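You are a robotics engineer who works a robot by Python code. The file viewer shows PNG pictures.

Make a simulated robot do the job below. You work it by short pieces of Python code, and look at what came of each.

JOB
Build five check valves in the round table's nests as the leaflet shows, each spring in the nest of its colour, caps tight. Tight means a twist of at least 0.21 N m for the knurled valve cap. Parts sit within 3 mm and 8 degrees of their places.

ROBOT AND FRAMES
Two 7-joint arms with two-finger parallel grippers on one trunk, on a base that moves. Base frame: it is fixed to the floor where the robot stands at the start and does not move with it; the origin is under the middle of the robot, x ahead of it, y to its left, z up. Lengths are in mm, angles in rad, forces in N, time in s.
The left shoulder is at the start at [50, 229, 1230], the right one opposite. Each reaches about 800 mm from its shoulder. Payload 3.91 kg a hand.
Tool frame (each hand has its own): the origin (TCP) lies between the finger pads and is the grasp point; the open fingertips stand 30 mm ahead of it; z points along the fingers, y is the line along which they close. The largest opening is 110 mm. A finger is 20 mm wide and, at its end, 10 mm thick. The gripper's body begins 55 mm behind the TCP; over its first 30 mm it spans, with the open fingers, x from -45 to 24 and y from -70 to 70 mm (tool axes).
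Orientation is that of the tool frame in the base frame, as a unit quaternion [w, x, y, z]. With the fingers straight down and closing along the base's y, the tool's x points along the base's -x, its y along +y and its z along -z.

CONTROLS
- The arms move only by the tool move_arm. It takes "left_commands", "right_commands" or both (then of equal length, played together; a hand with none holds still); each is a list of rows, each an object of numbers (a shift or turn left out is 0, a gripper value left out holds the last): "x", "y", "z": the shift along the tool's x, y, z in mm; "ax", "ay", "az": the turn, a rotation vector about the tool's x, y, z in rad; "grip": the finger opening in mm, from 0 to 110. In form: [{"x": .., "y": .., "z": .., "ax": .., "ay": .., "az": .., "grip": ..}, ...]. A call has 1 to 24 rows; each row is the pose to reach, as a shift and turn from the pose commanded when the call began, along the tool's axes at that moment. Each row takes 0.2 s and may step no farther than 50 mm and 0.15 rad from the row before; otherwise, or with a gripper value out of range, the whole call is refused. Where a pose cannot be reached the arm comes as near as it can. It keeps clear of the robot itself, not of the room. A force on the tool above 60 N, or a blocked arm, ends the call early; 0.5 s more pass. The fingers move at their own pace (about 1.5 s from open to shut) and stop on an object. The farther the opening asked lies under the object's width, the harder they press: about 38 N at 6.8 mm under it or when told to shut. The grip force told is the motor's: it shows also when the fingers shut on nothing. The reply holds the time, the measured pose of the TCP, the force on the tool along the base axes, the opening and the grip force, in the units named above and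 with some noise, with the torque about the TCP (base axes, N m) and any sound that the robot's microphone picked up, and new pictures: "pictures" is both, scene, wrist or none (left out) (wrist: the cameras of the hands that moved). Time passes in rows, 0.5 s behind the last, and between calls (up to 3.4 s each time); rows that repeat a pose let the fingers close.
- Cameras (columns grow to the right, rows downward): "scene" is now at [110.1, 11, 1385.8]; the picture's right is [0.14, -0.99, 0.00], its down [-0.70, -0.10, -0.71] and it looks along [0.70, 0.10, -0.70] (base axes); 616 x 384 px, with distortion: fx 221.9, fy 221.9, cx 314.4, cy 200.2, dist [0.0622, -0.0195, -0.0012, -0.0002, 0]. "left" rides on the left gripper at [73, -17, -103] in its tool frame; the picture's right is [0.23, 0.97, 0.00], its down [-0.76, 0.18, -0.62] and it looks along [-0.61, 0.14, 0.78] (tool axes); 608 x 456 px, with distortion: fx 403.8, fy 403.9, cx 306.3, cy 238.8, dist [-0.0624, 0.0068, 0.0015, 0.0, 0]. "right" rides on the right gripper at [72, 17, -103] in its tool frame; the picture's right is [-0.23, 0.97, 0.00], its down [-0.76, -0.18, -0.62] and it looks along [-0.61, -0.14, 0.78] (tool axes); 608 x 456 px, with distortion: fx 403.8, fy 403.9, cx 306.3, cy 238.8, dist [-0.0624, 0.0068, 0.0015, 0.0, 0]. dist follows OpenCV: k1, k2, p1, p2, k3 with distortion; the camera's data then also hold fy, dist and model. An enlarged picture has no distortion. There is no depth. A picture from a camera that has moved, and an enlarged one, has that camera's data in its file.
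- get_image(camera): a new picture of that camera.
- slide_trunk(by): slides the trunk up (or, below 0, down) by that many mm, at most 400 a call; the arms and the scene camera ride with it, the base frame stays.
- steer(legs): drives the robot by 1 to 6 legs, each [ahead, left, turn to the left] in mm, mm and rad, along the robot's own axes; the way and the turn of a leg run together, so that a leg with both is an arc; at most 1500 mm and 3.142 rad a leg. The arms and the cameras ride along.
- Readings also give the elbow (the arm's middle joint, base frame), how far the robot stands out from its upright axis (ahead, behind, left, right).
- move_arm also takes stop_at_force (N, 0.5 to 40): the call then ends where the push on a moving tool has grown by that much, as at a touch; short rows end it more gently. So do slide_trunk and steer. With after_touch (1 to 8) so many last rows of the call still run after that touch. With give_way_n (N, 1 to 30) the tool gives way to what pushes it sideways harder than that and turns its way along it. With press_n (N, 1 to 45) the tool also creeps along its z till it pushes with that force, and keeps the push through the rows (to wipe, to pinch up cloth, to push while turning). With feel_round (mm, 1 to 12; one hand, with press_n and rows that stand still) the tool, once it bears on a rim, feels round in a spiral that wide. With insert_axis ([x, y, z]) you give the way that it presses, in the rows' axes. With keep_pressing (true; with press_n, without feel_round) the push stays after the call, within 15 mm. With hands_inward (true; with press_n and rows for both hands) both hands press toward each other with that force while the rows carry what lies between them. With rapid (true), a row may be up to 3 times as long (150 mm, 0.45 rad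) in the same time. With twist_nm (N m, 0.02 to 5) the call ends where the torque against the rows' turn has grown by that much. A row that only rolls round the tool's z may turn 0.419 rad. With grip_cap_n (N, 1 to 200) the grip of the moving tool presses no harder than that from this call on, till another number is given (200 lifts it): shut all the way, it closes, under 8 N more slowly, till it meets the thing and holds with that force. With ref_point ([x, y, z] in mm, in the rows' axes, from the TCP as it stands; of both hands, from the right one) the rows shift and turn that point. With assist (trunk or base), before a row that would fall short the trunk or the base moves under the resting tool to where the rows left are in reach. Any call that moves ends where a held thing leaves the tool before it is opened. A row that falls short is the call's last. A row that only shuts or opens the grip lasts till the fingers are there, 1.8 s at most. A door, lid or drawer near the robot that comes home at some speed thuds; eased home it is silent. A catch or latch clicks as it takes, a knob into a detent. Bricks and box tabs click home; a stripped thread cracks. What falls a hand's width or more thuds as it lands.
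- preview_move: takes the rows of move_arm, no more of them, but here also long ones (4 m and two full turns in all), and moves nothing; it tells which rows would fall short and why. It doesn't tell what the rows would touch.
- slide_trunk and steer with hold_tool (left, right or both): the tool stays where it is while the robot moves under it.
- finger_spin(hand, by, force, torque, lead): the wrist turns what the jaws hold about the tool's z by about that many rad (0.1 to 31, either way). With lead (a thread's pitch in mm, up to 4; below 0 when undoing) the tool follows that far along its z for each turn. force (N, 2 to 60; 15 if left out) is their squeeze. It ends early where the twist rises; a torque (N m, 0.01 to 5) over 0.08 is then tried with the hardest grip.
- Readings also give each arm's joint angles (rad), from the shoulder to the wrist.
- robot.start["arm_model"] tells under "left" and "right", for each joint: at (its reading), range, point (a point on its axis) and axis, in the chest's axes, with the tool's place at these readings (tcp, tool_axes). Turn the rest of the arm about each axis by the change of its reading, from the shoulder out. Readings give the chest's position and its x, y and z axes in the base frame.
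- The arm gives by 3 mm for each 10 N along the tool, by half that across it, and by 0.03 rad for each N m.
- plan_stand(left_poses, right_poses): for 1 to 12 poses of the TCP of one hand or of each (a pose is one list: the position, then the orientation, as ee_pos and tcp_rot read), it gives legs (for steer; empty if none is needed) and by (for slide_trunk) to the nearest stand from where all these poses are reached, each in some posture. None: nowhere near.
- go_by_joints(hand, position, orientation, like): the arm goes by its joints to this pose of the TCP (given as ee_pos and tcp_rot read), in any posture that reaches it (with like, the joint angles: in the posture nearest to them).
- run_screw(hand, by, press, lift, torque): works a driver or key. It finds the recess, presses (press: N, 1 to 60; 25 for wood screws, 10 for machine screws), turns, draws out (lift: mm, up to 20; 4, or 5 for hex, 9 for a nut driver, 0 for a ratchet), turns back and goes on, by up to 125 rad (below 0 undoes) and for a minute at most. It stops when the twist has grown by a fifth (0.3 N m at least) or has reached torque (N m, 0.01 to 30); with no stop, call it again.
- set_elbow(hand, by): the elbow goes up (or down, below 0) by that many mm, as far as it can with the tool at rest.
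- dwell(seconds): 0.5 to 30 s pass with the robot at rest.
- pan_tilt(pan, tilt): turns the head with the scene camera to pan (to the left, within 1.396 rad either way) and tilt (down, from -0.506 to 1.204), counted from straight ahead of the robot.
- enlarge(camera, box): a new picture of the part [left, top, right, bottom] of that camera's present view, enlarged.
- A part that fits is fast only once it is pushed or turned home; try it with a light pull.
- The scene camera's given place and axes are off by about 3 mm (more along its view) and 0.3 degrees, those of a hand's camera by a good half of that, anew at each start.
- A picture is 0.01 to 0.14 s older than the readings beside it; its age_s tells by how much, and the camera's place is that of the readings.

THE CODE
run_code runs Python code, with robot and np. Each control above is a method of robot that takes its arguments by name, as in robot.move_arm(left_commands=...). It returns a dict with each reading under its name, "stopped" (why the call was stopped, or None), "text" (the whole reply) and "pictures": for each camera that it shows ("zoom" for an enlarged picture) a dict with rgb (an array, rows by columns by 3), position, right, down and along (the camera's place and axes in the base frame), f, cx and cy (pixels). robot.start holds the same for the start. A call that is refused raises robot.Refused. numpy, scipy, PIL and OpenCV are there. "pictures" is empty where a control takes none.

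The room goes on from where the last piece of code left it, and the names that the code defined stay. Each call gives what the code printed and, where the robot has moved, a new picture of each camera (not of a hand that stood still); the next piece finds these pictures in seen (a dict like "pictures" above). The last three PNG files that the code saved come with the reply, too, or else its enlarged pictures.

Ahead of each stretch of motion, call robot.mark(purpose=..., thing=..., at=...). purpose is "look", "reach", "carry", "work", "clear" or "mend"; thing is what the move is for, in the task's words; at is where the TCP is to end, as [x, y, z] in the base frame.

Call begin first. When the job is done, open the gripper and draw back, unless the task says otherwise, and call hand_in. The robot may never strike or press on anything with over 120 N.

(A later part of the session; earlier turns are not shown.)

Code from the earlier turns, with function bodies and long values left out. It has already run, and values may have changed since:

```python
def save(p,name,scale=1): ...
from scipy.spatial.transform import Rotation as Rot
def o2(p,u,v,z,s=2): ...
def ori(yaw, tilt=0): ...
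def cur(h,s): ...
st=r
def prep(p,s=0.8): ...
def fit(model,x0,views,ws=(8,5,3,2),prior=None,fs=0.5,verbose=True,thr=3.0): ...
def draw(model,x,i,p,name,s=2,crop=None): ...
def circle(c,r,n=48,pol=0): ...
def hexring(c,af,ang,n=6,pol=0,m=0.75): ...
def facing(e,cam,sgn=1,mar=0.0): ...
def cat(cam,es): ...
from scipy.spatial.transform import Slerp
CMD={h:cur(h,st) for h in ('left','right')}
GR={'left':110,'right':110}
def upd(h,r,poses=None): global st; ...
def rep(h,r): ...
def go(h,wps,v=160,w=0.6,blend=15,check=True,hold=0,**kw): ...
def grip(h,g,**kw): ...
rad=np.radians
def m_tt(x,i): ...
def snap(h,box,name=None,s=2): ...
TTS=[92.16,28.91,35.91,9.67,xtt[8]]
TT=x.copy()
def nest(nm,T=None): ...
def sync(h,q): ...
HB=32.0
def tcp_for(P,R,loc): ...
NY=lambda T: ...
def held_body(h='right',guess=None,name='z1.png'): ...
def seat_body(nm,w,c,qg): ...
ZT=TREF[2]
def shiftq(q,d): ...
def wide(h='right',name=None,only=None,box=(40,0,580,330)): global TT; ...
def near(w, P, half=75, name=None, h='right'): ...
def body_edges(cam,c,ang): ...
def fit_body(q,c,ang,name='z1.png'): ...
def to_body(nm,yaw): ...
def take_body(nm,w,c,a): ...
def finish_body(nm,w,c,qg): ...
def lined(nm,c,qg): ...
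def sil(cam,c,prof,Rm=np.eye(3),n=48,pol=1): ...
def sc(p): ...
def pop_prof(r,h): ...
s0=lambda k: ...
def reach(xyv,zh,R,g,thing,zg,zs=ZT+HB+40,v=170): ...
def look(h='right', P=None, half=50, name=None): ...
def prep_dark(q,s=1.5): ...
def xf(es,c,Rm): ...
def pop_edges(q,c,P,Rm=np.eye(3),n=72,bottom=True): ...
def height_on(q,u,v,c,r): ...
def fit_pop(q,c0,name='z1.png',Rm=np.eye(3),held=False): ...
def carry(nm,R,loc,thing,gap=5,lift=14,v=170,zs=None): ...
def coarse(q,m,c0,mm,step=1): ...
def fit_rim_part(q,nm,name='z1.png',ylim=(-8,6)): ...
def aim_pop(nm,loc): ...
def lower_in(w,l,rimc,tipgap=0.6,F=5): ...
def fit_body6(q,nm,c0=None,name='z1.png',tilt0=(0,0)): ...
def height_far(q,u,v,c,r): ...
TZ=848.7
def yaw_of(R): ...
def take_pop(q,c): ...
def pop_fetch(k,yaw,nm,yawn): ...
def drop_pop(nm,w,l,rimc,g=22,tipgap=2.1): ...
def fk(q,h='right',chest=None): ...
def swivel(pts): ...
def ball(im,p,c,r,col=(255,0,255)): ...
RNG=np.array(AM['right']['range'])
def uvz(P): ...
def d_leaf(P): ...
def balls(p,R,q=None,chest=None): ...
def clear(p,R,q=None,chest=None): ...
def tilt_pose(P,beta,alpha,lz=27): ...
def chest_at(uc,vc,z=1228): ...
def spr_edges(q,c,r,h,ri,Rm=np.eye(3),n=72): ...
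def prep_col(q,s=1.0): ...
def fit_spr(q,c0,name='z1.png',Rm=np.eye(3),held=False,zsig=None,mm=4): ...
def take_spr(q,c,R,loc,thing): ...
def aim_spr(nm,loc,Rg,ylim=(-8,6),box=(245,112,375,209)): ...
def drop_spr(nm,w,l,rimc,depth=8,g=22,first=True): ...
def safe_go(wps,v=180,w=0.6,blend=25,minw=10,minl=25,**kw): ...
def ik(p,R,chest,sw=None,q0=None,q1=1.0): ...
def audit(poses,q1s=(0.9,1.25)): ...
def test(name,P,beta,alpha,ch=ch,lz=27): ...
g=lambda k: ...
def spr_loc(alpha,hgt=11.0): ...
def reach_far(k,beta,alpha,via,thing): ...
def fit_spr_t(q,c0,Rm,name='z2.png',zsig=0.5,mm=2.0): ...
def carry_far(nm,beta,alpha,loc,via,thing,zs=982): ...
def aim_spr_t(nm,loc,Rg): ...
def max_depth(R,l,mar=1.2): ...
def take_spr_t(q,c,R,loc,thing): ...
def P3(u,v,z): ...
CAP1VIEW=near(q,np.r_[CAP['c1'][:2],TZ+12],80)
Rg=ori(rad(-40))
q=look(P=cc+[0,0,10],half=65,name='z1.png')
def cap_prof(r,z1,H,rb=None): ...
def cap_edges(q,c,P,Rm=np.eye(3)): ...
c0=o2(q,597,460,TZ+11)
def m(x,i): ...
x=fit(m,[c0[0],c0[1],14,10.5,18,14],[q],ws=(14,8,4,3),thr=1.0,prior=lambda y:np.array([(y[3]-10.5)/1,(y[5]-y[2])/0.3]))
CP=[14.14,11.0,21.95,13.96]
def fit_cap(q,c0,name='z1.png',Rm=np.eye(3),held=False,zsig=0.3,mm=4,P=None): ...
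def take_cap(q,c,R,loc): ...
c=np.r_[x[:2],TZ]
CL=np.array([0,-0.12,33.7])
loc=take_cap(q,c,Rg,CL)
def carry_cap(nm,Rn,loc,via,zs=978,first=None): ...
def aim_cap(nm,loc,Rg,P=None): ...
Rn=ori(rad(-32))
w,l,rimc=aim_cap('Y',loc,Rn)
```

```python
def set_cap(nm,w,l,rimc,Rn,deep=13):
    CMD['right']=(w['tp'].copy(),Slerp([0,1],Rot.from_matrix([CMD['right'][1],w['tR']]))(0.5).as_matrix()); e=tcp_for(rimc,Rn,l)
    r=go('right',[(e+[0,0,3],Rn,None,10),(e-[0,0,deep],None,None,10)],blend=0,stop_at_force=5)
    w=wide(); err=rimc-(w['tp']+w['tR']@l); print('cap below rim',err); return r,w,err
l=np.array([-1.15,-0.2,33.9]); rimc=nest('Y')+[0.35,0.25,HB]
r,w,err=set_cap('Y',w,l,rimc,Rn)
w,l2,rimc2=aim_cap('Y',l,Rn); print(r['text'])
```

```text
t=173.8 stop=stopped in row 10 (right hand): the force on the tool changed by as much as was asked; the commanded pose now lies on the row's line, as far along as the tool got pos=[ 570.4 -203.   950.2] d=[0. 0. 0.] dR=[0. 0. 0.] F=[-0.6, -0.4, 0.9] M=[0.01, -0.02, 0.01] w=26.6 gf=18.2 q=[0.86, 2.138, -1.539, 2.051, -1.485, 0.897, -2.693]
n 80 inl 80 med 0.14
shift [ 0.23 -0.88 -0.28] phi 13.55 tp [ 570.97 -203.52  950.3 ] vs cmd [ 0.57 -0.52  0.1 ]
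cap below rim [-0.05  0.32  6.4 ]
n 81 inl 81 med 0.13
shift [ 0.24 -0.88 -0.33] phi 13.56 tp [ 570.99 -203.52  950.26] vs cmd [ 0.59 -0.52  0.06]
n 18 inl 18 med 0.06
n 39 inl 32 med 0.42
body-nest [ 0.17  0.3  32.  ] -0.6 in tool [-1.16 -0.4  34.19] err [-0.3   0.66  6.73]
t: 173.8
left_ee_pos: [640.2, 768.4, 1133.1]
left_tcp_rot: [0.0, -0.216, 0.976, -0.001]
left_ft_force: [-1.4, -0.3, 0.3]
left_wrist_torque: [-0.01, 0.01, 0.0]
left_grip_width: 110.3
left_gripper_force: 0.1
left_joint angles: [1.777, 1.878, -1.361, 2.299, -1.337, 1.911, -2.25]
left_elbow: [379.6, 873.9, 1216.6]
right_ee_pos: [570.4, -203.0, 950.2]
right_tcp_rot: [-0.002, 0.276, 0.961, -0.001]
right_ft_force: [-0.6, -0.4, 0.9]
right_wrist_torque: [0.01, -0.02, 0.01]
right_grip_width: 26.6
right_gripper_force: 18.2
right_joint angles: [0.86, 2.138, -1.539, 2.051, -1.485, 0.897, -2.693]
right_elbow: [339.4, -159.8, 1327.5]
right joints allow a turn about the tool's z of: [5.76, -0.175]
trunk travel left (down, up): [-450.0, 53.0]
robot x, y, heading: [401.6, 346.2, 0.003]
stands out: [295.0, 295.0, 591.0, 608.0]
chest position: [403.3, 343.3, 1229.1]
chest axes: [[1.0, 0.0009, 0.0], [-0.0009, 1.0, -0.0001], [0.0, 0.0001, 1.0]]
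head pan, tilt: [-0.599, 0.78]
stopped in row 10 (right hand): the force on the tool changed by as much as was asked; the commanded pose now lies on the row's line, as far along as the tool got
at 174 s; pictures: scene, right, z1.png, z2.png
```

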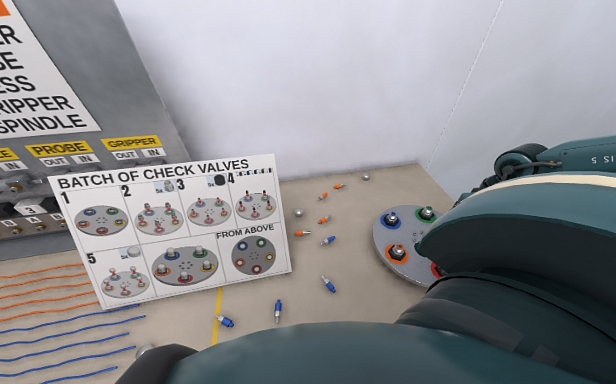

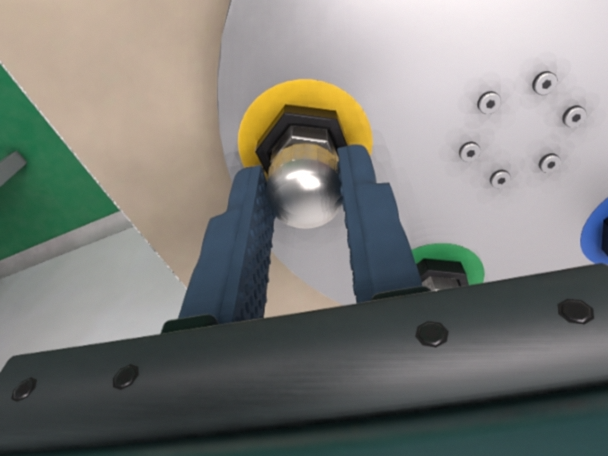

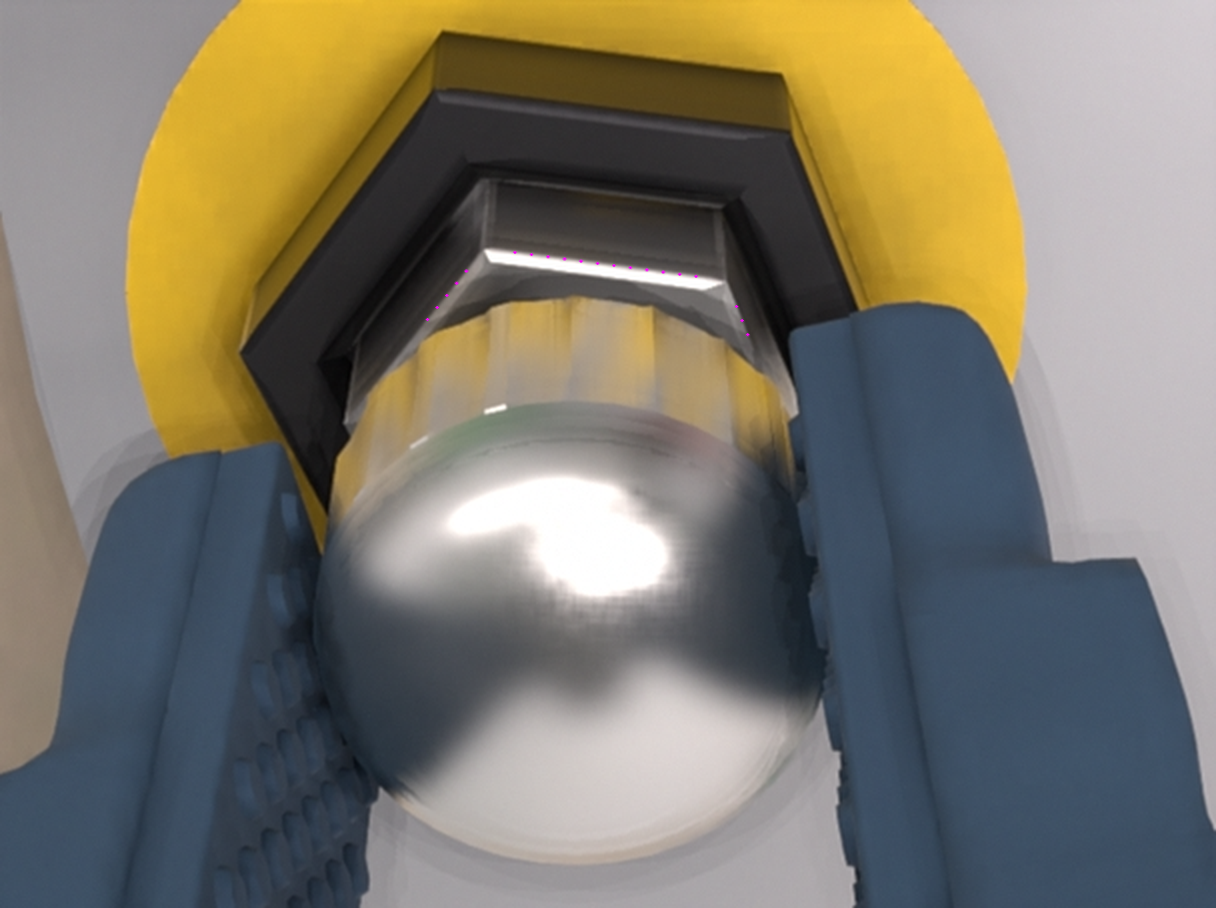

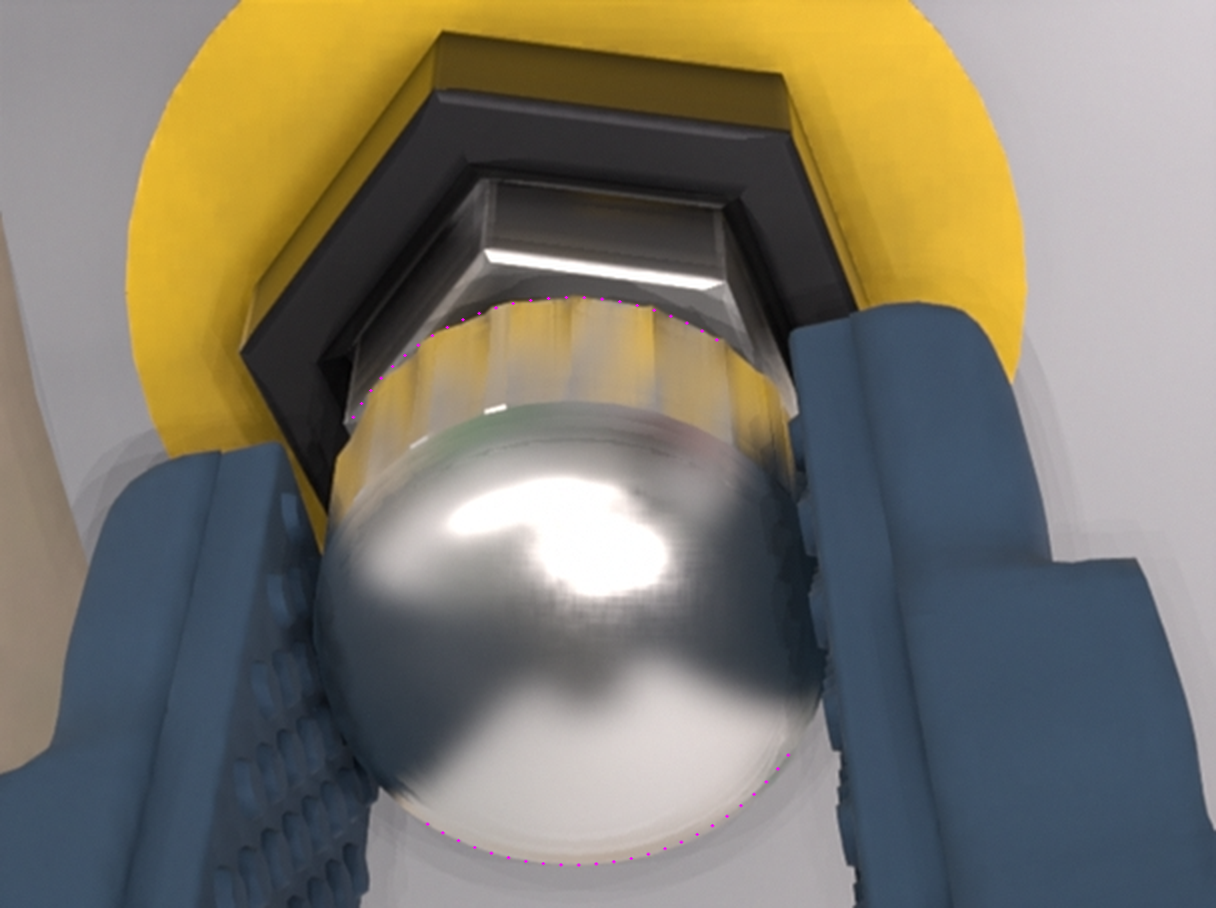

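```python
def spin(total,step,l,twist,press=5,**kw):
    n=int(np.ceil(abs(total)/step)); R0=cur('right',st)[1]; q7=st['right_joint angles'][6]
    rows=[{'az':float(total*(i+1)/n)} for i in range(n)]
    args=dict(right_commands=rows,ref_point=[float(l[0]),float(l[1]),0.0],twist_nm=twist,**kw)
    if press: args['press_n']=press
    r=robot.move_arm(**args); upd('right',r); rep('right',r); print('rolled',round(r['right_joint angles'][6]-q7,2)); return r
robot.mark(purpose='work',thing='valve cap on the yellow valve: screw on',at=list(CMD['right'][0]-[0,0,2]))
r=spin(5.4,0.225,l,0.12)
print([x for x in r['text'].split('\n') if not x.startswith('left')])
w=wide(name='z1.png'); print('cap below rim',rimc-(w['tp']+w['tR']@l))
```

```text
t=179.2 stop=None pos=[ 569.1 -204.4  950. ] d=[0. 0. 0.] dR=[0. 0. 0.] F=[-1.0, -0.5, 3.9] M=[-0.04, 0.03, 0.01] w=26.6 gf=18.7 q=[0.178, 2.213, -1.232, 2.049, -1.121, 0.494, 2.546]
rolled 5.24
['t: 179.2', 'right_ee_pos: [569.1, -204.4, 950.0]', 'right_tcp_rot: [0.001, -0.158, 0.987, -0.002]', 'right_ft_force: [-1.0, -0.5, 3.9]', 'right_wrist_torque: [-0.04, 0.03, 0.01]', 'right_grip_width: 26.6', 'right_gripper_force: 18.7', 'right_joint angles: [0.178, 2.213, -1.232, 2.049, -1.121, 0.494, 2.546]', 'right_elbow: [429.0, -144.5, 1396.4]', "right joints allow a turn about the tool's z of: [2.269, -5.585]", 'trunk travel left (down, up): [-450.0, 53.0]', 'robot x, y, heading: [401.6, 346.2, 0.002]', 'stands out: [295.0, 295.0, 592.0, 609.0]', 'chest position: [403.1, 343.5, 1229.1]', 'chest axes: [[1.0, 0.0008, 0.0001], [-0.0008, 1.0, -0.0003], [-0.0001, 0.0003, 1.0]]', 'head pan, tilt: [-0.599, 0.78]']
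n 142 inl 136 med 0.16
shift [ 1.31 -0.31  0.39] phi 13.63 tp [ 570.47 -204.12  948.94] vs cmd [ 1.37  0.28 -1.06]
cap below rim [-0.14  0.06  7.75]
at 179 s; pictures: scene, right, z1.png
```

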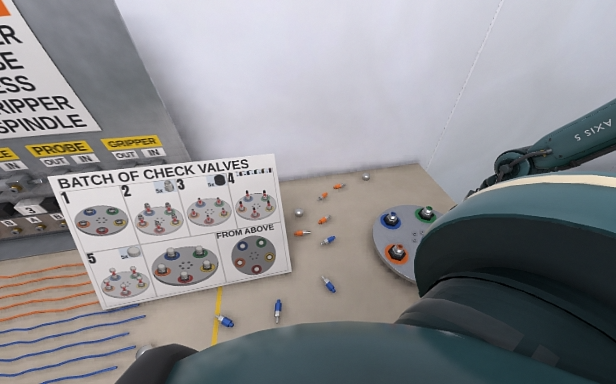

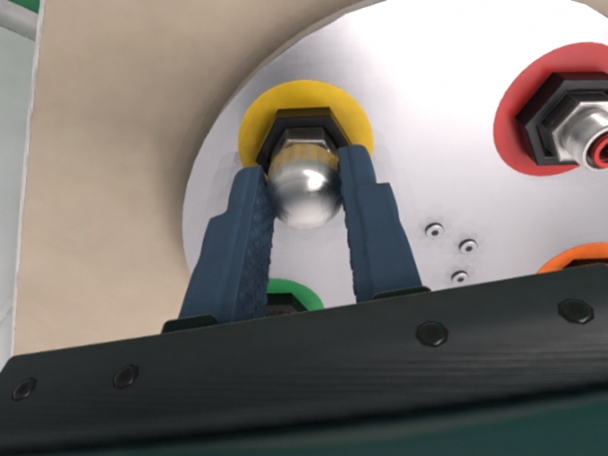

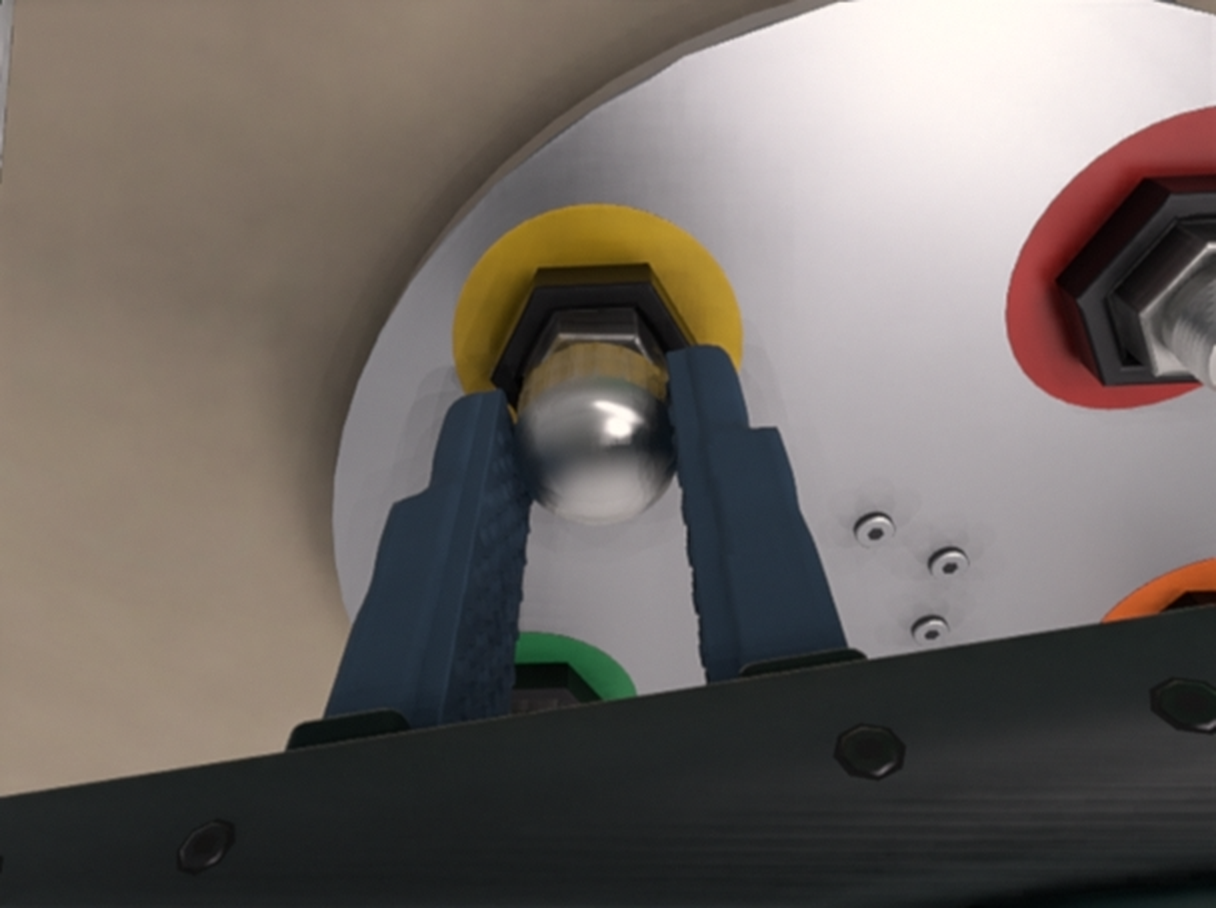

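```python
def regrip(back,shift=(0,0,0),g=23,gopen=35):
    sh=dict(x=float(shift[0]),y=float(shift[1]),z=float(shift[2]))
    n=int(np.ceil(back/0.41))
    rows=[{'grip':gopen},{**sh,'grip':gopen}]+[{**sh,'az':float(-back*(i+1)/n),'grip':gopen} for i in range(n)]
    r=robot.move_arm(right_commands=rows); GR['right']=gopen; upd('right',r); rep('right',r); return r
r=regrip(5.2,(l[0],l[1]+0.12,0))
w,l2,rimc2=aim_cap('Y',np.array([0,0,33.9]),ori(yaw_of(cur('right',st)[1])))
```

```text
t=182.9 stop=None pos=[ 570.3 -204.2  947.7] d=[0. 0. 0.] dR=[0. 0. 0.] F=[-0.4, -0.6, 0.4] M=[-0.03, -0.03, 0.0] w=34.6 gf=0.1 q=[0.75, 2.138, -1.491, 2.044, -1.442, 0.826, -2.512]
n 91 inl 88 med 0.17
shift [ 1.04 -0.67 -0.27] phi 13.88 tp [ 571.78 -204.74  947.  ] vs cmd [ 1.48 -0.54 -0.7 ]
n 2 inl 2 med 0.04
n 37 inl 25 med 0.67
body-nest [-0.34  0.05 32.  ] -0.0 in tool [-0.96 -0.15 33.09] err [-1.15  1.05  8.9 ]
at 183 s; pictures: scene, right, z1.png, z2.png
```

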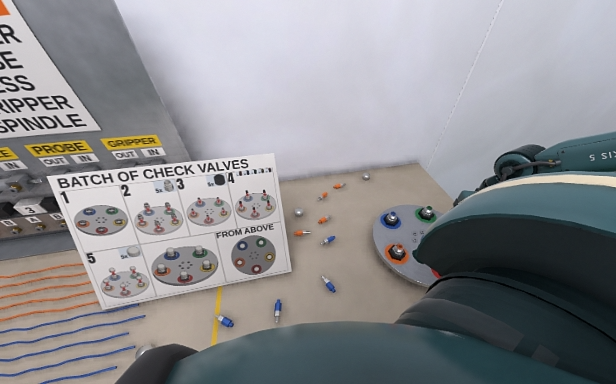

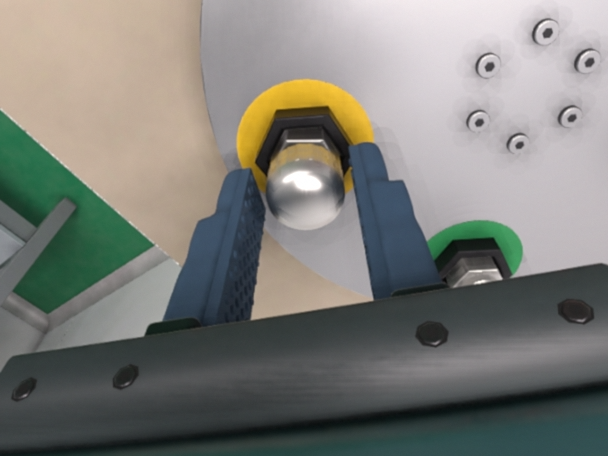

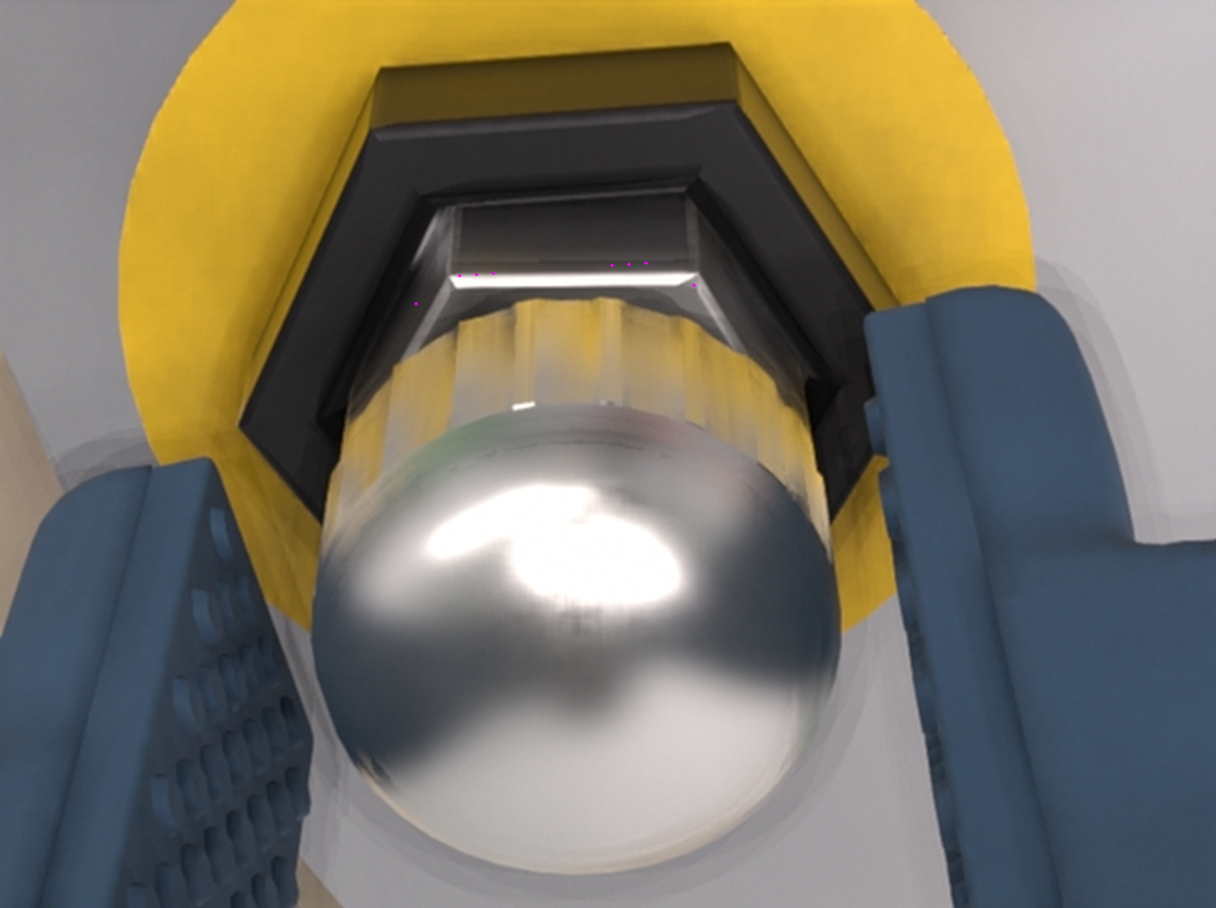

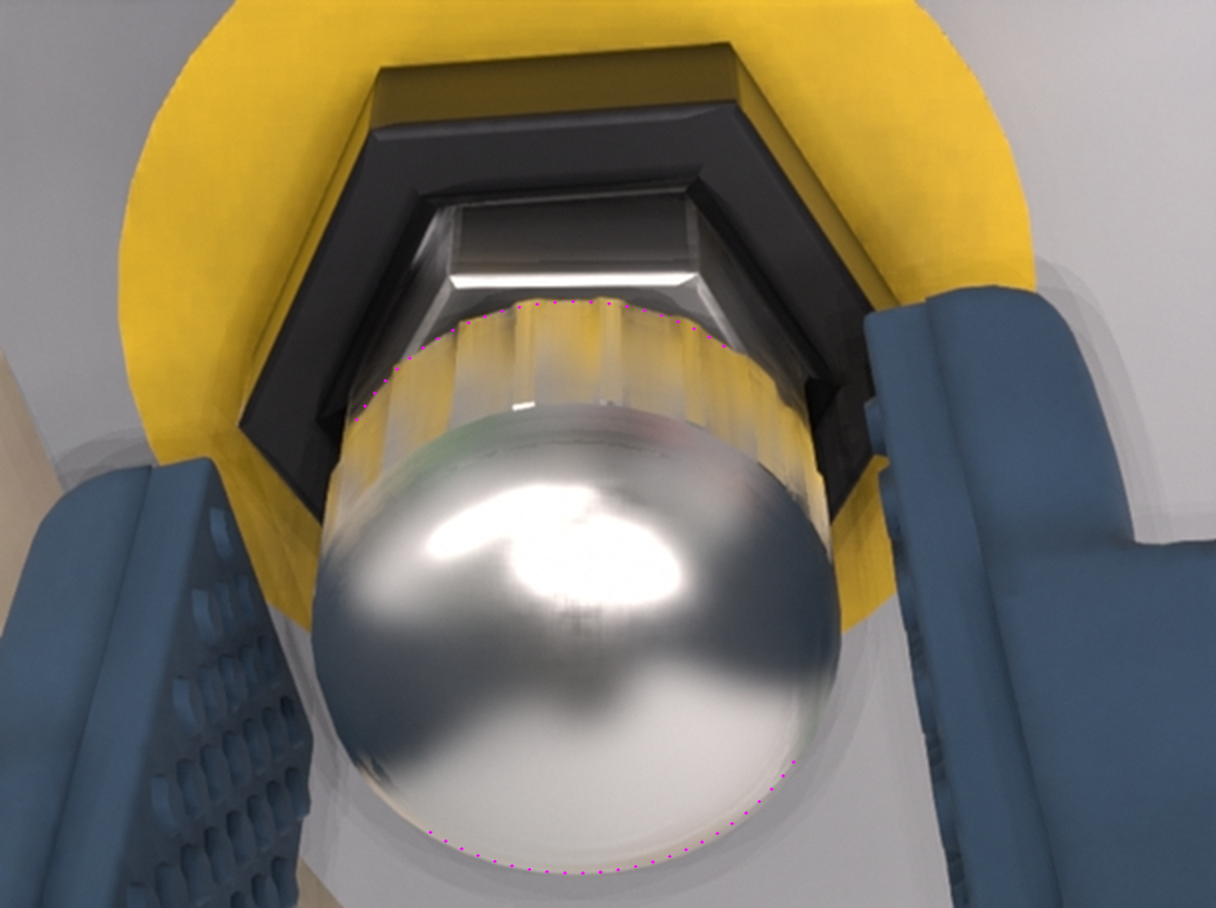

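```python
import inspect
robot.mark(purpose='work',thing='screw the cap onto the yellow valve',at=[571,-204,946])
r=grip('right',23)
print(r['text'])
r=spin(5.2,0.225,[0,0,0],0.12)
print(r['text'])
w=wide(name='z1.png')
```

```text
t=183.8 stop=None pos=[ 570.1 -205.2  947.1] d=[-0.2 -1.  -0.6] dR=[-0.74 -1.85 -4.46] F=[0.4, -0.4, 0.8] M=[0.02, 0.03, 0.02] w=26.6 gf=18.0 q=[0.749, 2.14, -1.487, 2.046, -1.44, 0.827, -2.506]
t: 183.8
left_ee_pos: [640.3, 768.0, 1132.9]
left_tcp_rot: [0.0, -0.216, 0.976, -0.001]
left_ft_force: [0.4, 0.5, -0.3]
left_mean force: [0.0, -0.03, 0.16]
left_wrist_torque: [0.01, 0.0, 0.02]
left_grip_width: 110.3
left_gripper_force: 0.1
left_joint angles: [1.778, 1.876, -1.36, 2.297, -1.335, 1.915, -2.25]
left_elbow: [380.0, 874.5, 1216.6]
right_ee_pos: [570.1, -205.2, 947.1]
right_tcp_rot: [0.0, 0.371, 0.929, 0.001]
right_ft_force: [0.4, -0.4, 0.8]
right_mean force: [0.01, 0.49, 0.73]
right_wrist_torque: [0.02, 0.03, 0.02]
right_grip_width: 26.6
right_gripper_force: 18.0
right_joint angles: [0.749, 2.14, -1.487, 2.046, -1.44, 0.827, -2.506]
right_elbow: [353.7, -157.7, 1339.1]
right joints allow a turn about the tool's z of: [6.283, -0.524]
trunk travel left (down, up): [-450.0, 53.0]
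robot x, y, heading: [401.6, 346.2, 0.002]
stands out: [295.0, 295.0, 592.0, 605.0]
chest position: [402.6, 344.0, 1228.4]
chest axes: [[1.0, 0.0009, 0.0], [-0.0009, 1.0, 0.0], [0.0, 0.0, 1.0]]
head pan, tilt: [-0.599, 0.78]
t=189.0 stop=None pos=[ 571.  -203.5  946.1] d=[0. 0. 0.] dR=[0. 0. 0.] F=[0.1, 2.1, 4.5] M=[0.01, -0.01, 0.0] w=26.6 gf=18.2 q=[-0.073, 2.271, -1.141, 2.044, -0.801, 0.356, 2.295]
rolled 4.8
t: 189.0
left_ee_pos: [640.4, 768.6, 1132.6]
left_tcp_rot: [0.0, -0.216, 0.976, -0.001]
left_ft_force: [0.7, -0.2, -0.1]
left_wrist_torque: [0.04, 0.01, 0.03]
left_grip_width: 110.3
left_gripper_force: 0.0
left_joint angles: [1.778, 1.876, -1.36, 2.297, -1.335, 1.915, -2.25]
left_elbow: [380.0, 874.5, 1216.6]
right_ee_pos: [571.0, -203.5, 946.1]
right_tcp_rot: [0.001, -0.163, 0.987, 0.001]
right_ft_force: [0.1, 2.1, 4.5]
right_wrist_torque: [0.01, -0.01, 0.0]
right_grip_width: 26.6
right_gripper_force: 18.2
right_joint angles: [-0.073, 2.271, -1.141, 2.044, -0.801, 0.356, 2.295]
right_elbow: [476.7, -134.2, 1412.1]
right joints allow a turn about the tool's z of: [2.269, -5.585]
trunk travel left (down, up): [-450.0, 53.0]
robot x, y, heading: [401.6, 346.2, 0.003]
stands out: [295.0, 295.0, 592.0, 609.0]
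chest position: [403.0, 344.9, 1228.6]
chest axes: [[1.0, 0.0009, -0.0001], [-0.0009, 1.0, -0.0007], [0.0001, 0.0007, 1.0]]
head pan, tilt: [-0.599, 0.78]
n 133 inl 128 med 0.19
shift [ 0.01 -1.34 -1.09] phi 13.5 tp [ 571.16 -204.06  946.68] vs cmd [ 0.16 -0.56  0.58]
at 189 s; pictures: scene, right, z1.png
```

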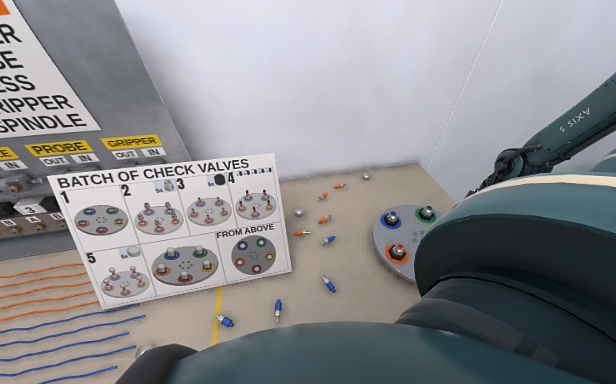

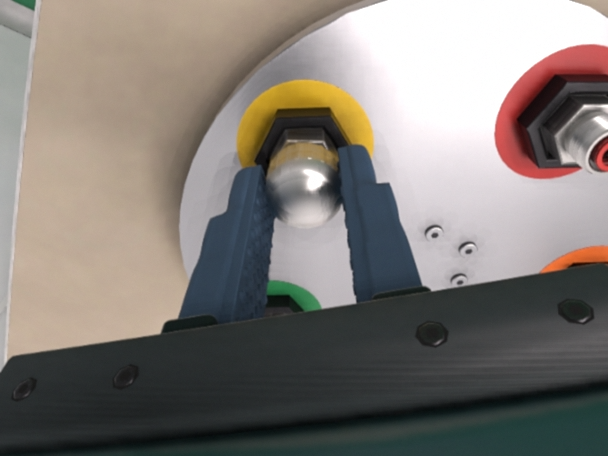

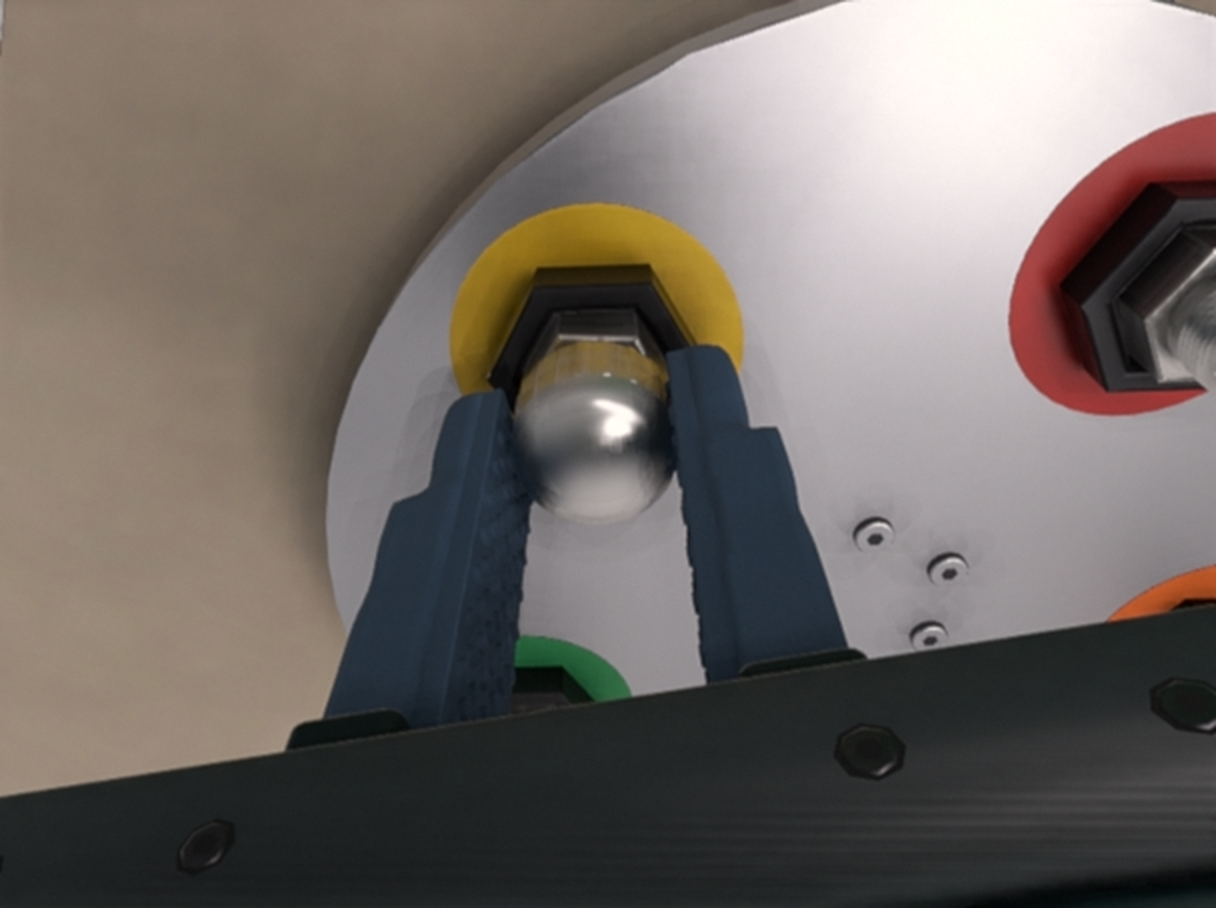

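```python
print(RNG.T)
q=shiftq(snap('right',(220,100,400,235),'z1.png'),w['d'])
c=fit_cap(q,q['tp']+q['tR']@np.array([0,-0.15,32]),'z2.png',np.eye(3),True,mm=1.2)
print(c, q['tR'].T@(c-q['tp']), ZT+HB-c[2], nest('Y'))
print(np.degrees(yaw_of(w['tR'])))
```

```text
[[-1.15 -0.4  -2.57  0.03 -2.86 -2.01 -3.  ]
 [ 2.97  2.57  2.57  2.51  2.86  2.01  3.  ]]
n 33 inl 25 med 0.47
[ 571.16 -203.96  914.2 ] [ 0.05  0.07 32.48] 8.602930645482047 [ 571.04 -204.08  890.8 ]
18.62659739271147
at 189 s; pictures: z1.png, z2.png
```

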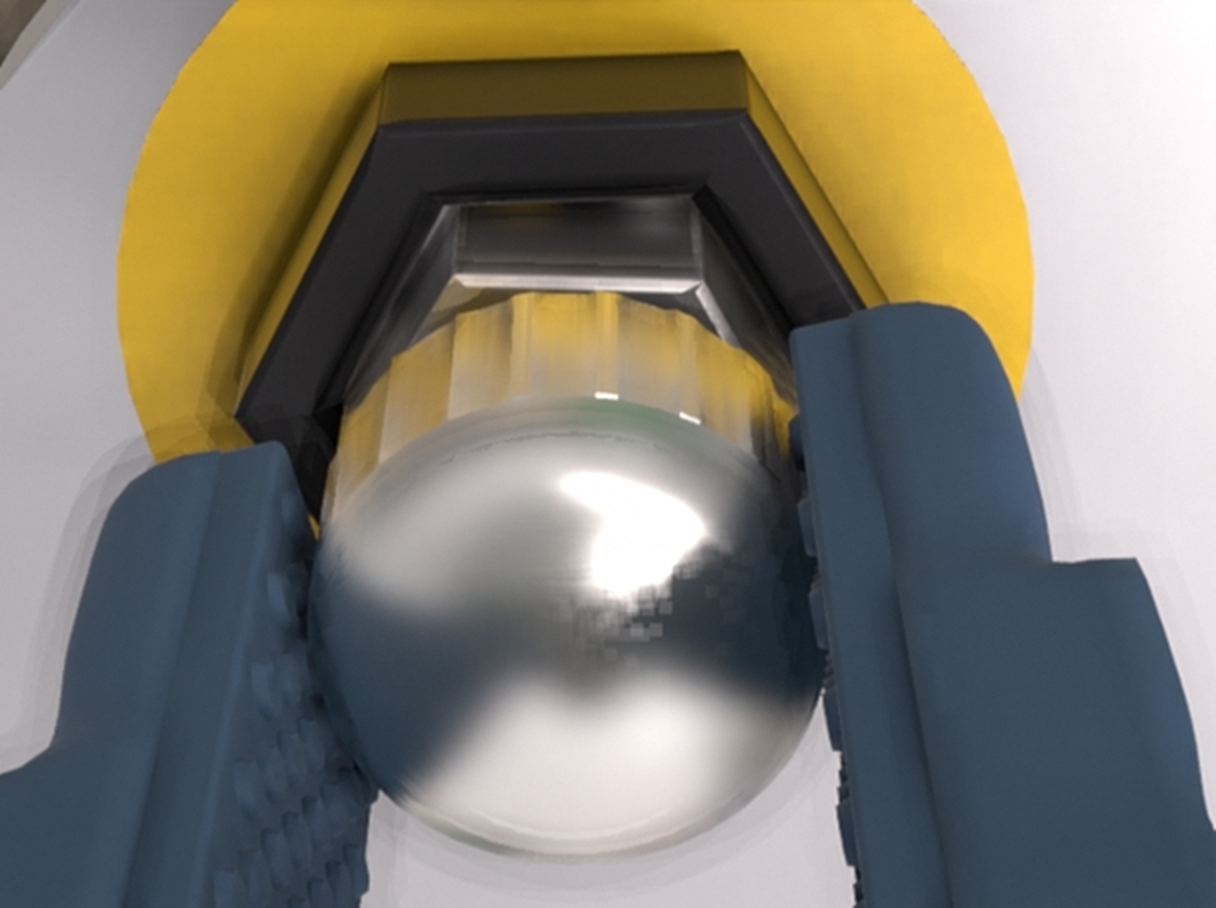

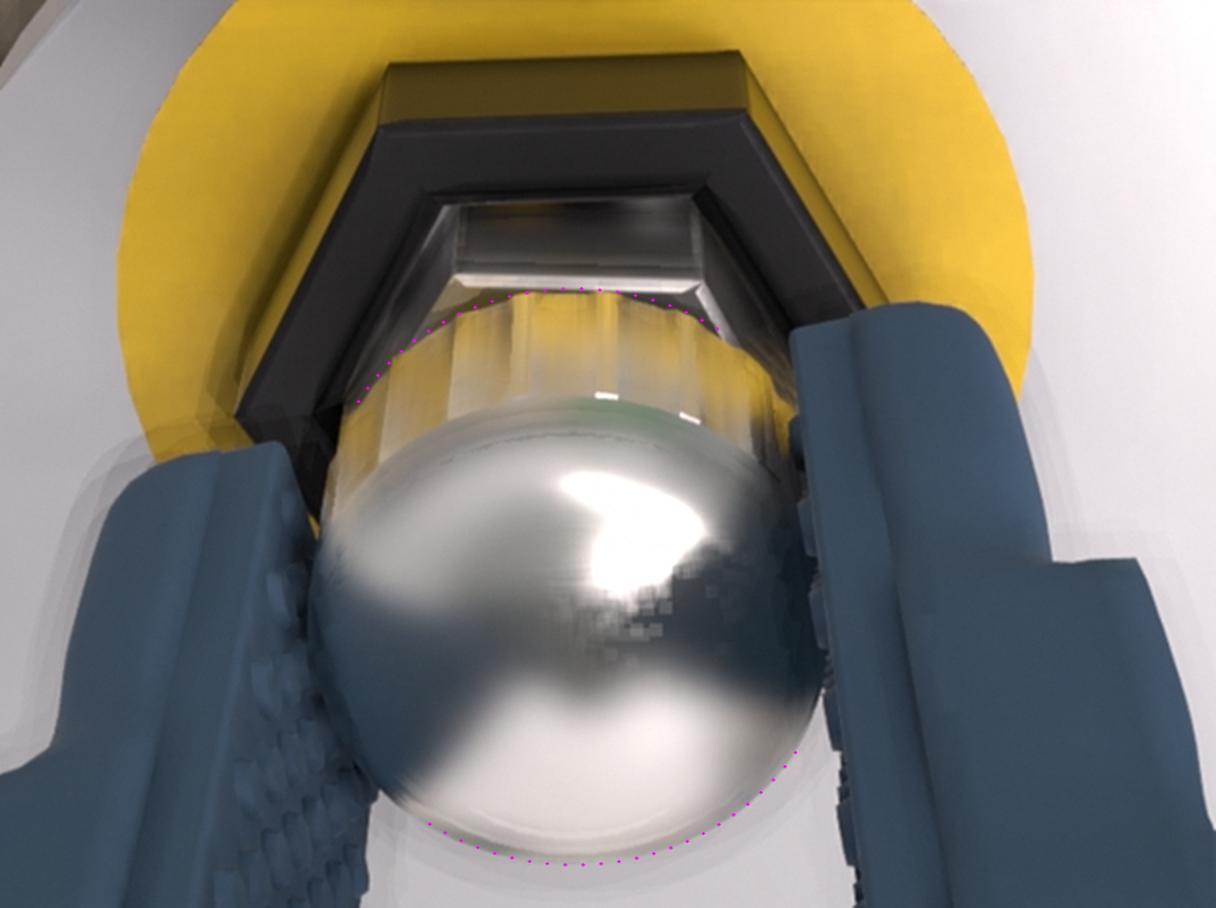

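```python
r=regrip(5.1,(0,0,-0.8))
w=wide(); print(np.degrees(yaw_of(w['tR'])), w['tR'].T@(nest('Y')+[0,0,HB-9]-w['tp']))
```

```text
t=193.1 stop=None pos=[ 571.2 -203.7  946.1] d=[0. 0. 0.] dR=[0. 0. 0.] F=[0.7, 1.5, 0.3] M=[-0.03, -0.01, 0.0] w=34.7 gf=0.1 q=[0.663, 2.14, -1.447, 2.044, -1.407, 0.78, -2.421]
n 103 inl 99 med 0.15
shift [ 0.67  0.56 -0.32] phi 13.62 tp [ 571.72 -204.53  945.83] vs cmd [ 0.52 -0.83 -0.27]
-49.02053457655308 [ 0.61 -0.14 32.03]
at 193 s; pictures: scene, right, 486_zoom.png
```

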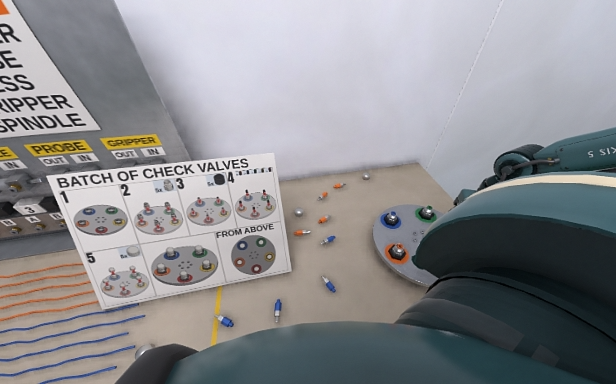

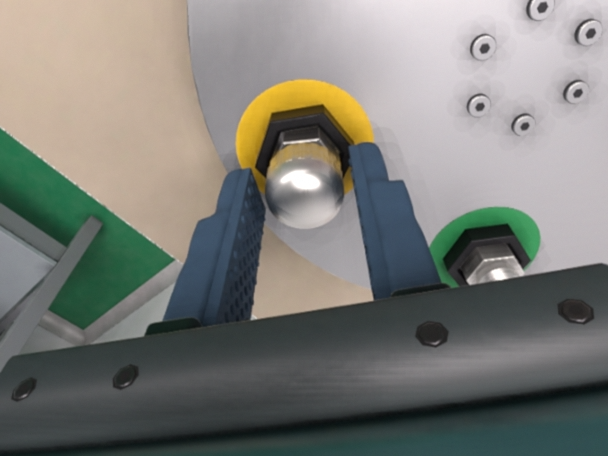

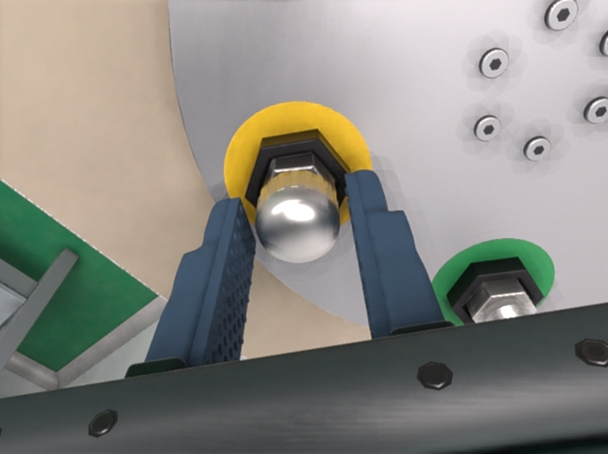

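```python
r=grip('right',23)
r=spin(5.0,0.21,[0.3,0,0],0.10)
print(r['stopped']); print([l for l in r['text'].split('\n') if 'sound' in l.lower() or 'heard' in l.lower() or 'torque' in l.lower()])
w=wide()
```

```text
t=194.0 stop=None pos=[ 571.2 -203.7  946.1] d=[0. 0. 0.] dR=[-2.65 -0.98 -8.94] F=[-0.4, 0.6, -0.3] M=[-0.02, -0.02, 0.0] w=26.8 gf=22.0 q=[0.661, 2.14, -1.447, 2.044, -1.408, 0.778, -2.412]
t=199.3 stop=None pos=[ 572.4 -205.3  945. ] d=[0. 0. 0.] dR=[0. 0. 0.] F=[0.5, 1.2, 3.1] M=[0.07, -0.05, 0.0] w=26.8 gf=22.5 q=[-0.204, 2.309, -1.101, 2.046, -0.531, 0.293, 1.972]
rolled 4.38
None
['left_wrist_torque: [-0.01, 0.01, 0.0]', 'right_wrist_torque: [0.07, -0.05, 0.0]']
n 124 inl 118 med 0.15
shift [ 0.23 -0.44 -0.24] phi 13.37 tp [ 571.34 -203.46  944.75] vs cmd [-1.06  1.84 -0.25]
at 199 s; pictures: scene, right, 490_zoom.png
```

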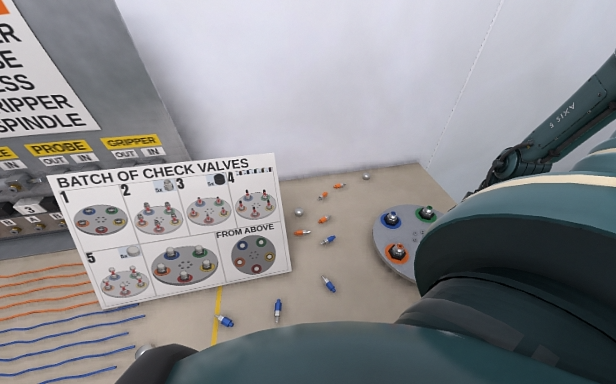

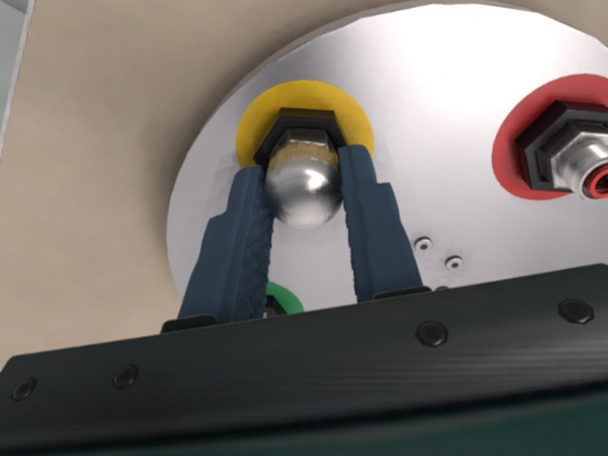

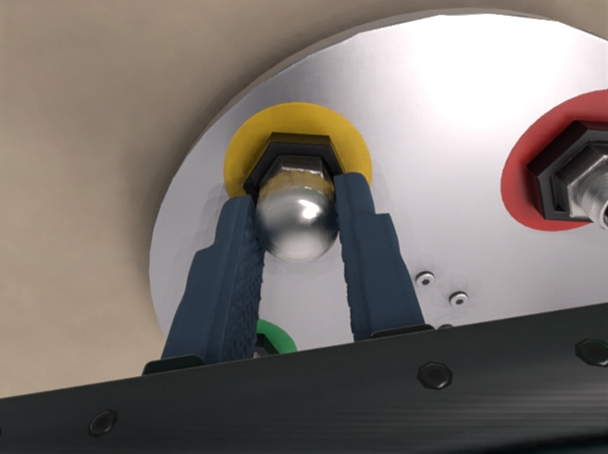

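```python
q=shiftq(snap('right',(220,100,400,235),'z1.png'),w['d'])
c=fit_cap(q,q['tp']+q['tR']@np.array([0,-0.15,32]),'z2.png',np.eye(3),True,mm=1.2)
print(c, q['tR'].T@(c-q['tp']), ZT+HB-c[2], nest('Y'))
print(np.degrees(yaw_of(w['tR'])), w['tR'][:,2]); print(r['text'])
```

```text
n 34 inl 18 med 0.94
[ 570.84 -203.14  912.47] [ 0.39  0.57 32.28] 10.334718594644528 [ 570.89 -203.95  890.8 ]
24.12522790069667 [ 0. -0. -1.]
t: 199.3
left_ee_pos: [640.2, 768.4, 1132.8]
left_tcp_rot: [0.0, -0.216, 0.976, -0.001]
left_ft_force: [-0.4, 0.6, 0.3]
left_wrist_torque: [-0.01, 0.01, 0.0]
left_grip_width: 110.3
left_gripper_force: 0.2
left_joint angles: [1.78, 1.874, -1.356, 2.295, -1.333, 1.918, -2.248]
left_elbow: [381.9, 872.1, 1216.1]
right_ee_pos: [572.4, -205.3, 945.0]
right_tcp_rot: [0.001, -0.209, 0.978, 0.0]
right_ft_force: [0.5, 1.2, 3.1]
right_wrist_torque: [0.07, -0.05, 0.0]
right_grip_width: 26.8
right_gripper_force: 22.5
right_joint angles: [-0.204, 2.309, -1.101, 2.046, -0.531, 0.293, 1.972]
right_elbow: [501.3, -126.4, 1416.1]
right joints allow a turn about the tool's z of: [2.443, -5.585]
trunk travel left (down, up): [-448.0, 55.0]
robot x, y, heading: [401.6, 346.2, 0.003]
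stands out: [295.0, 295.0, 592.0, 608.0]
chest position: [403.3, 344.4, 1227.0]
chest axes: [[1.0, 0.0009, 0.0], [-0.0009, 1.0, -0.0004], [0.0, 0.0004, 1.0]]
head pan, tilt: [-0.599, 0.78]
at 199 s; pictures: z1.png, z2.png
```

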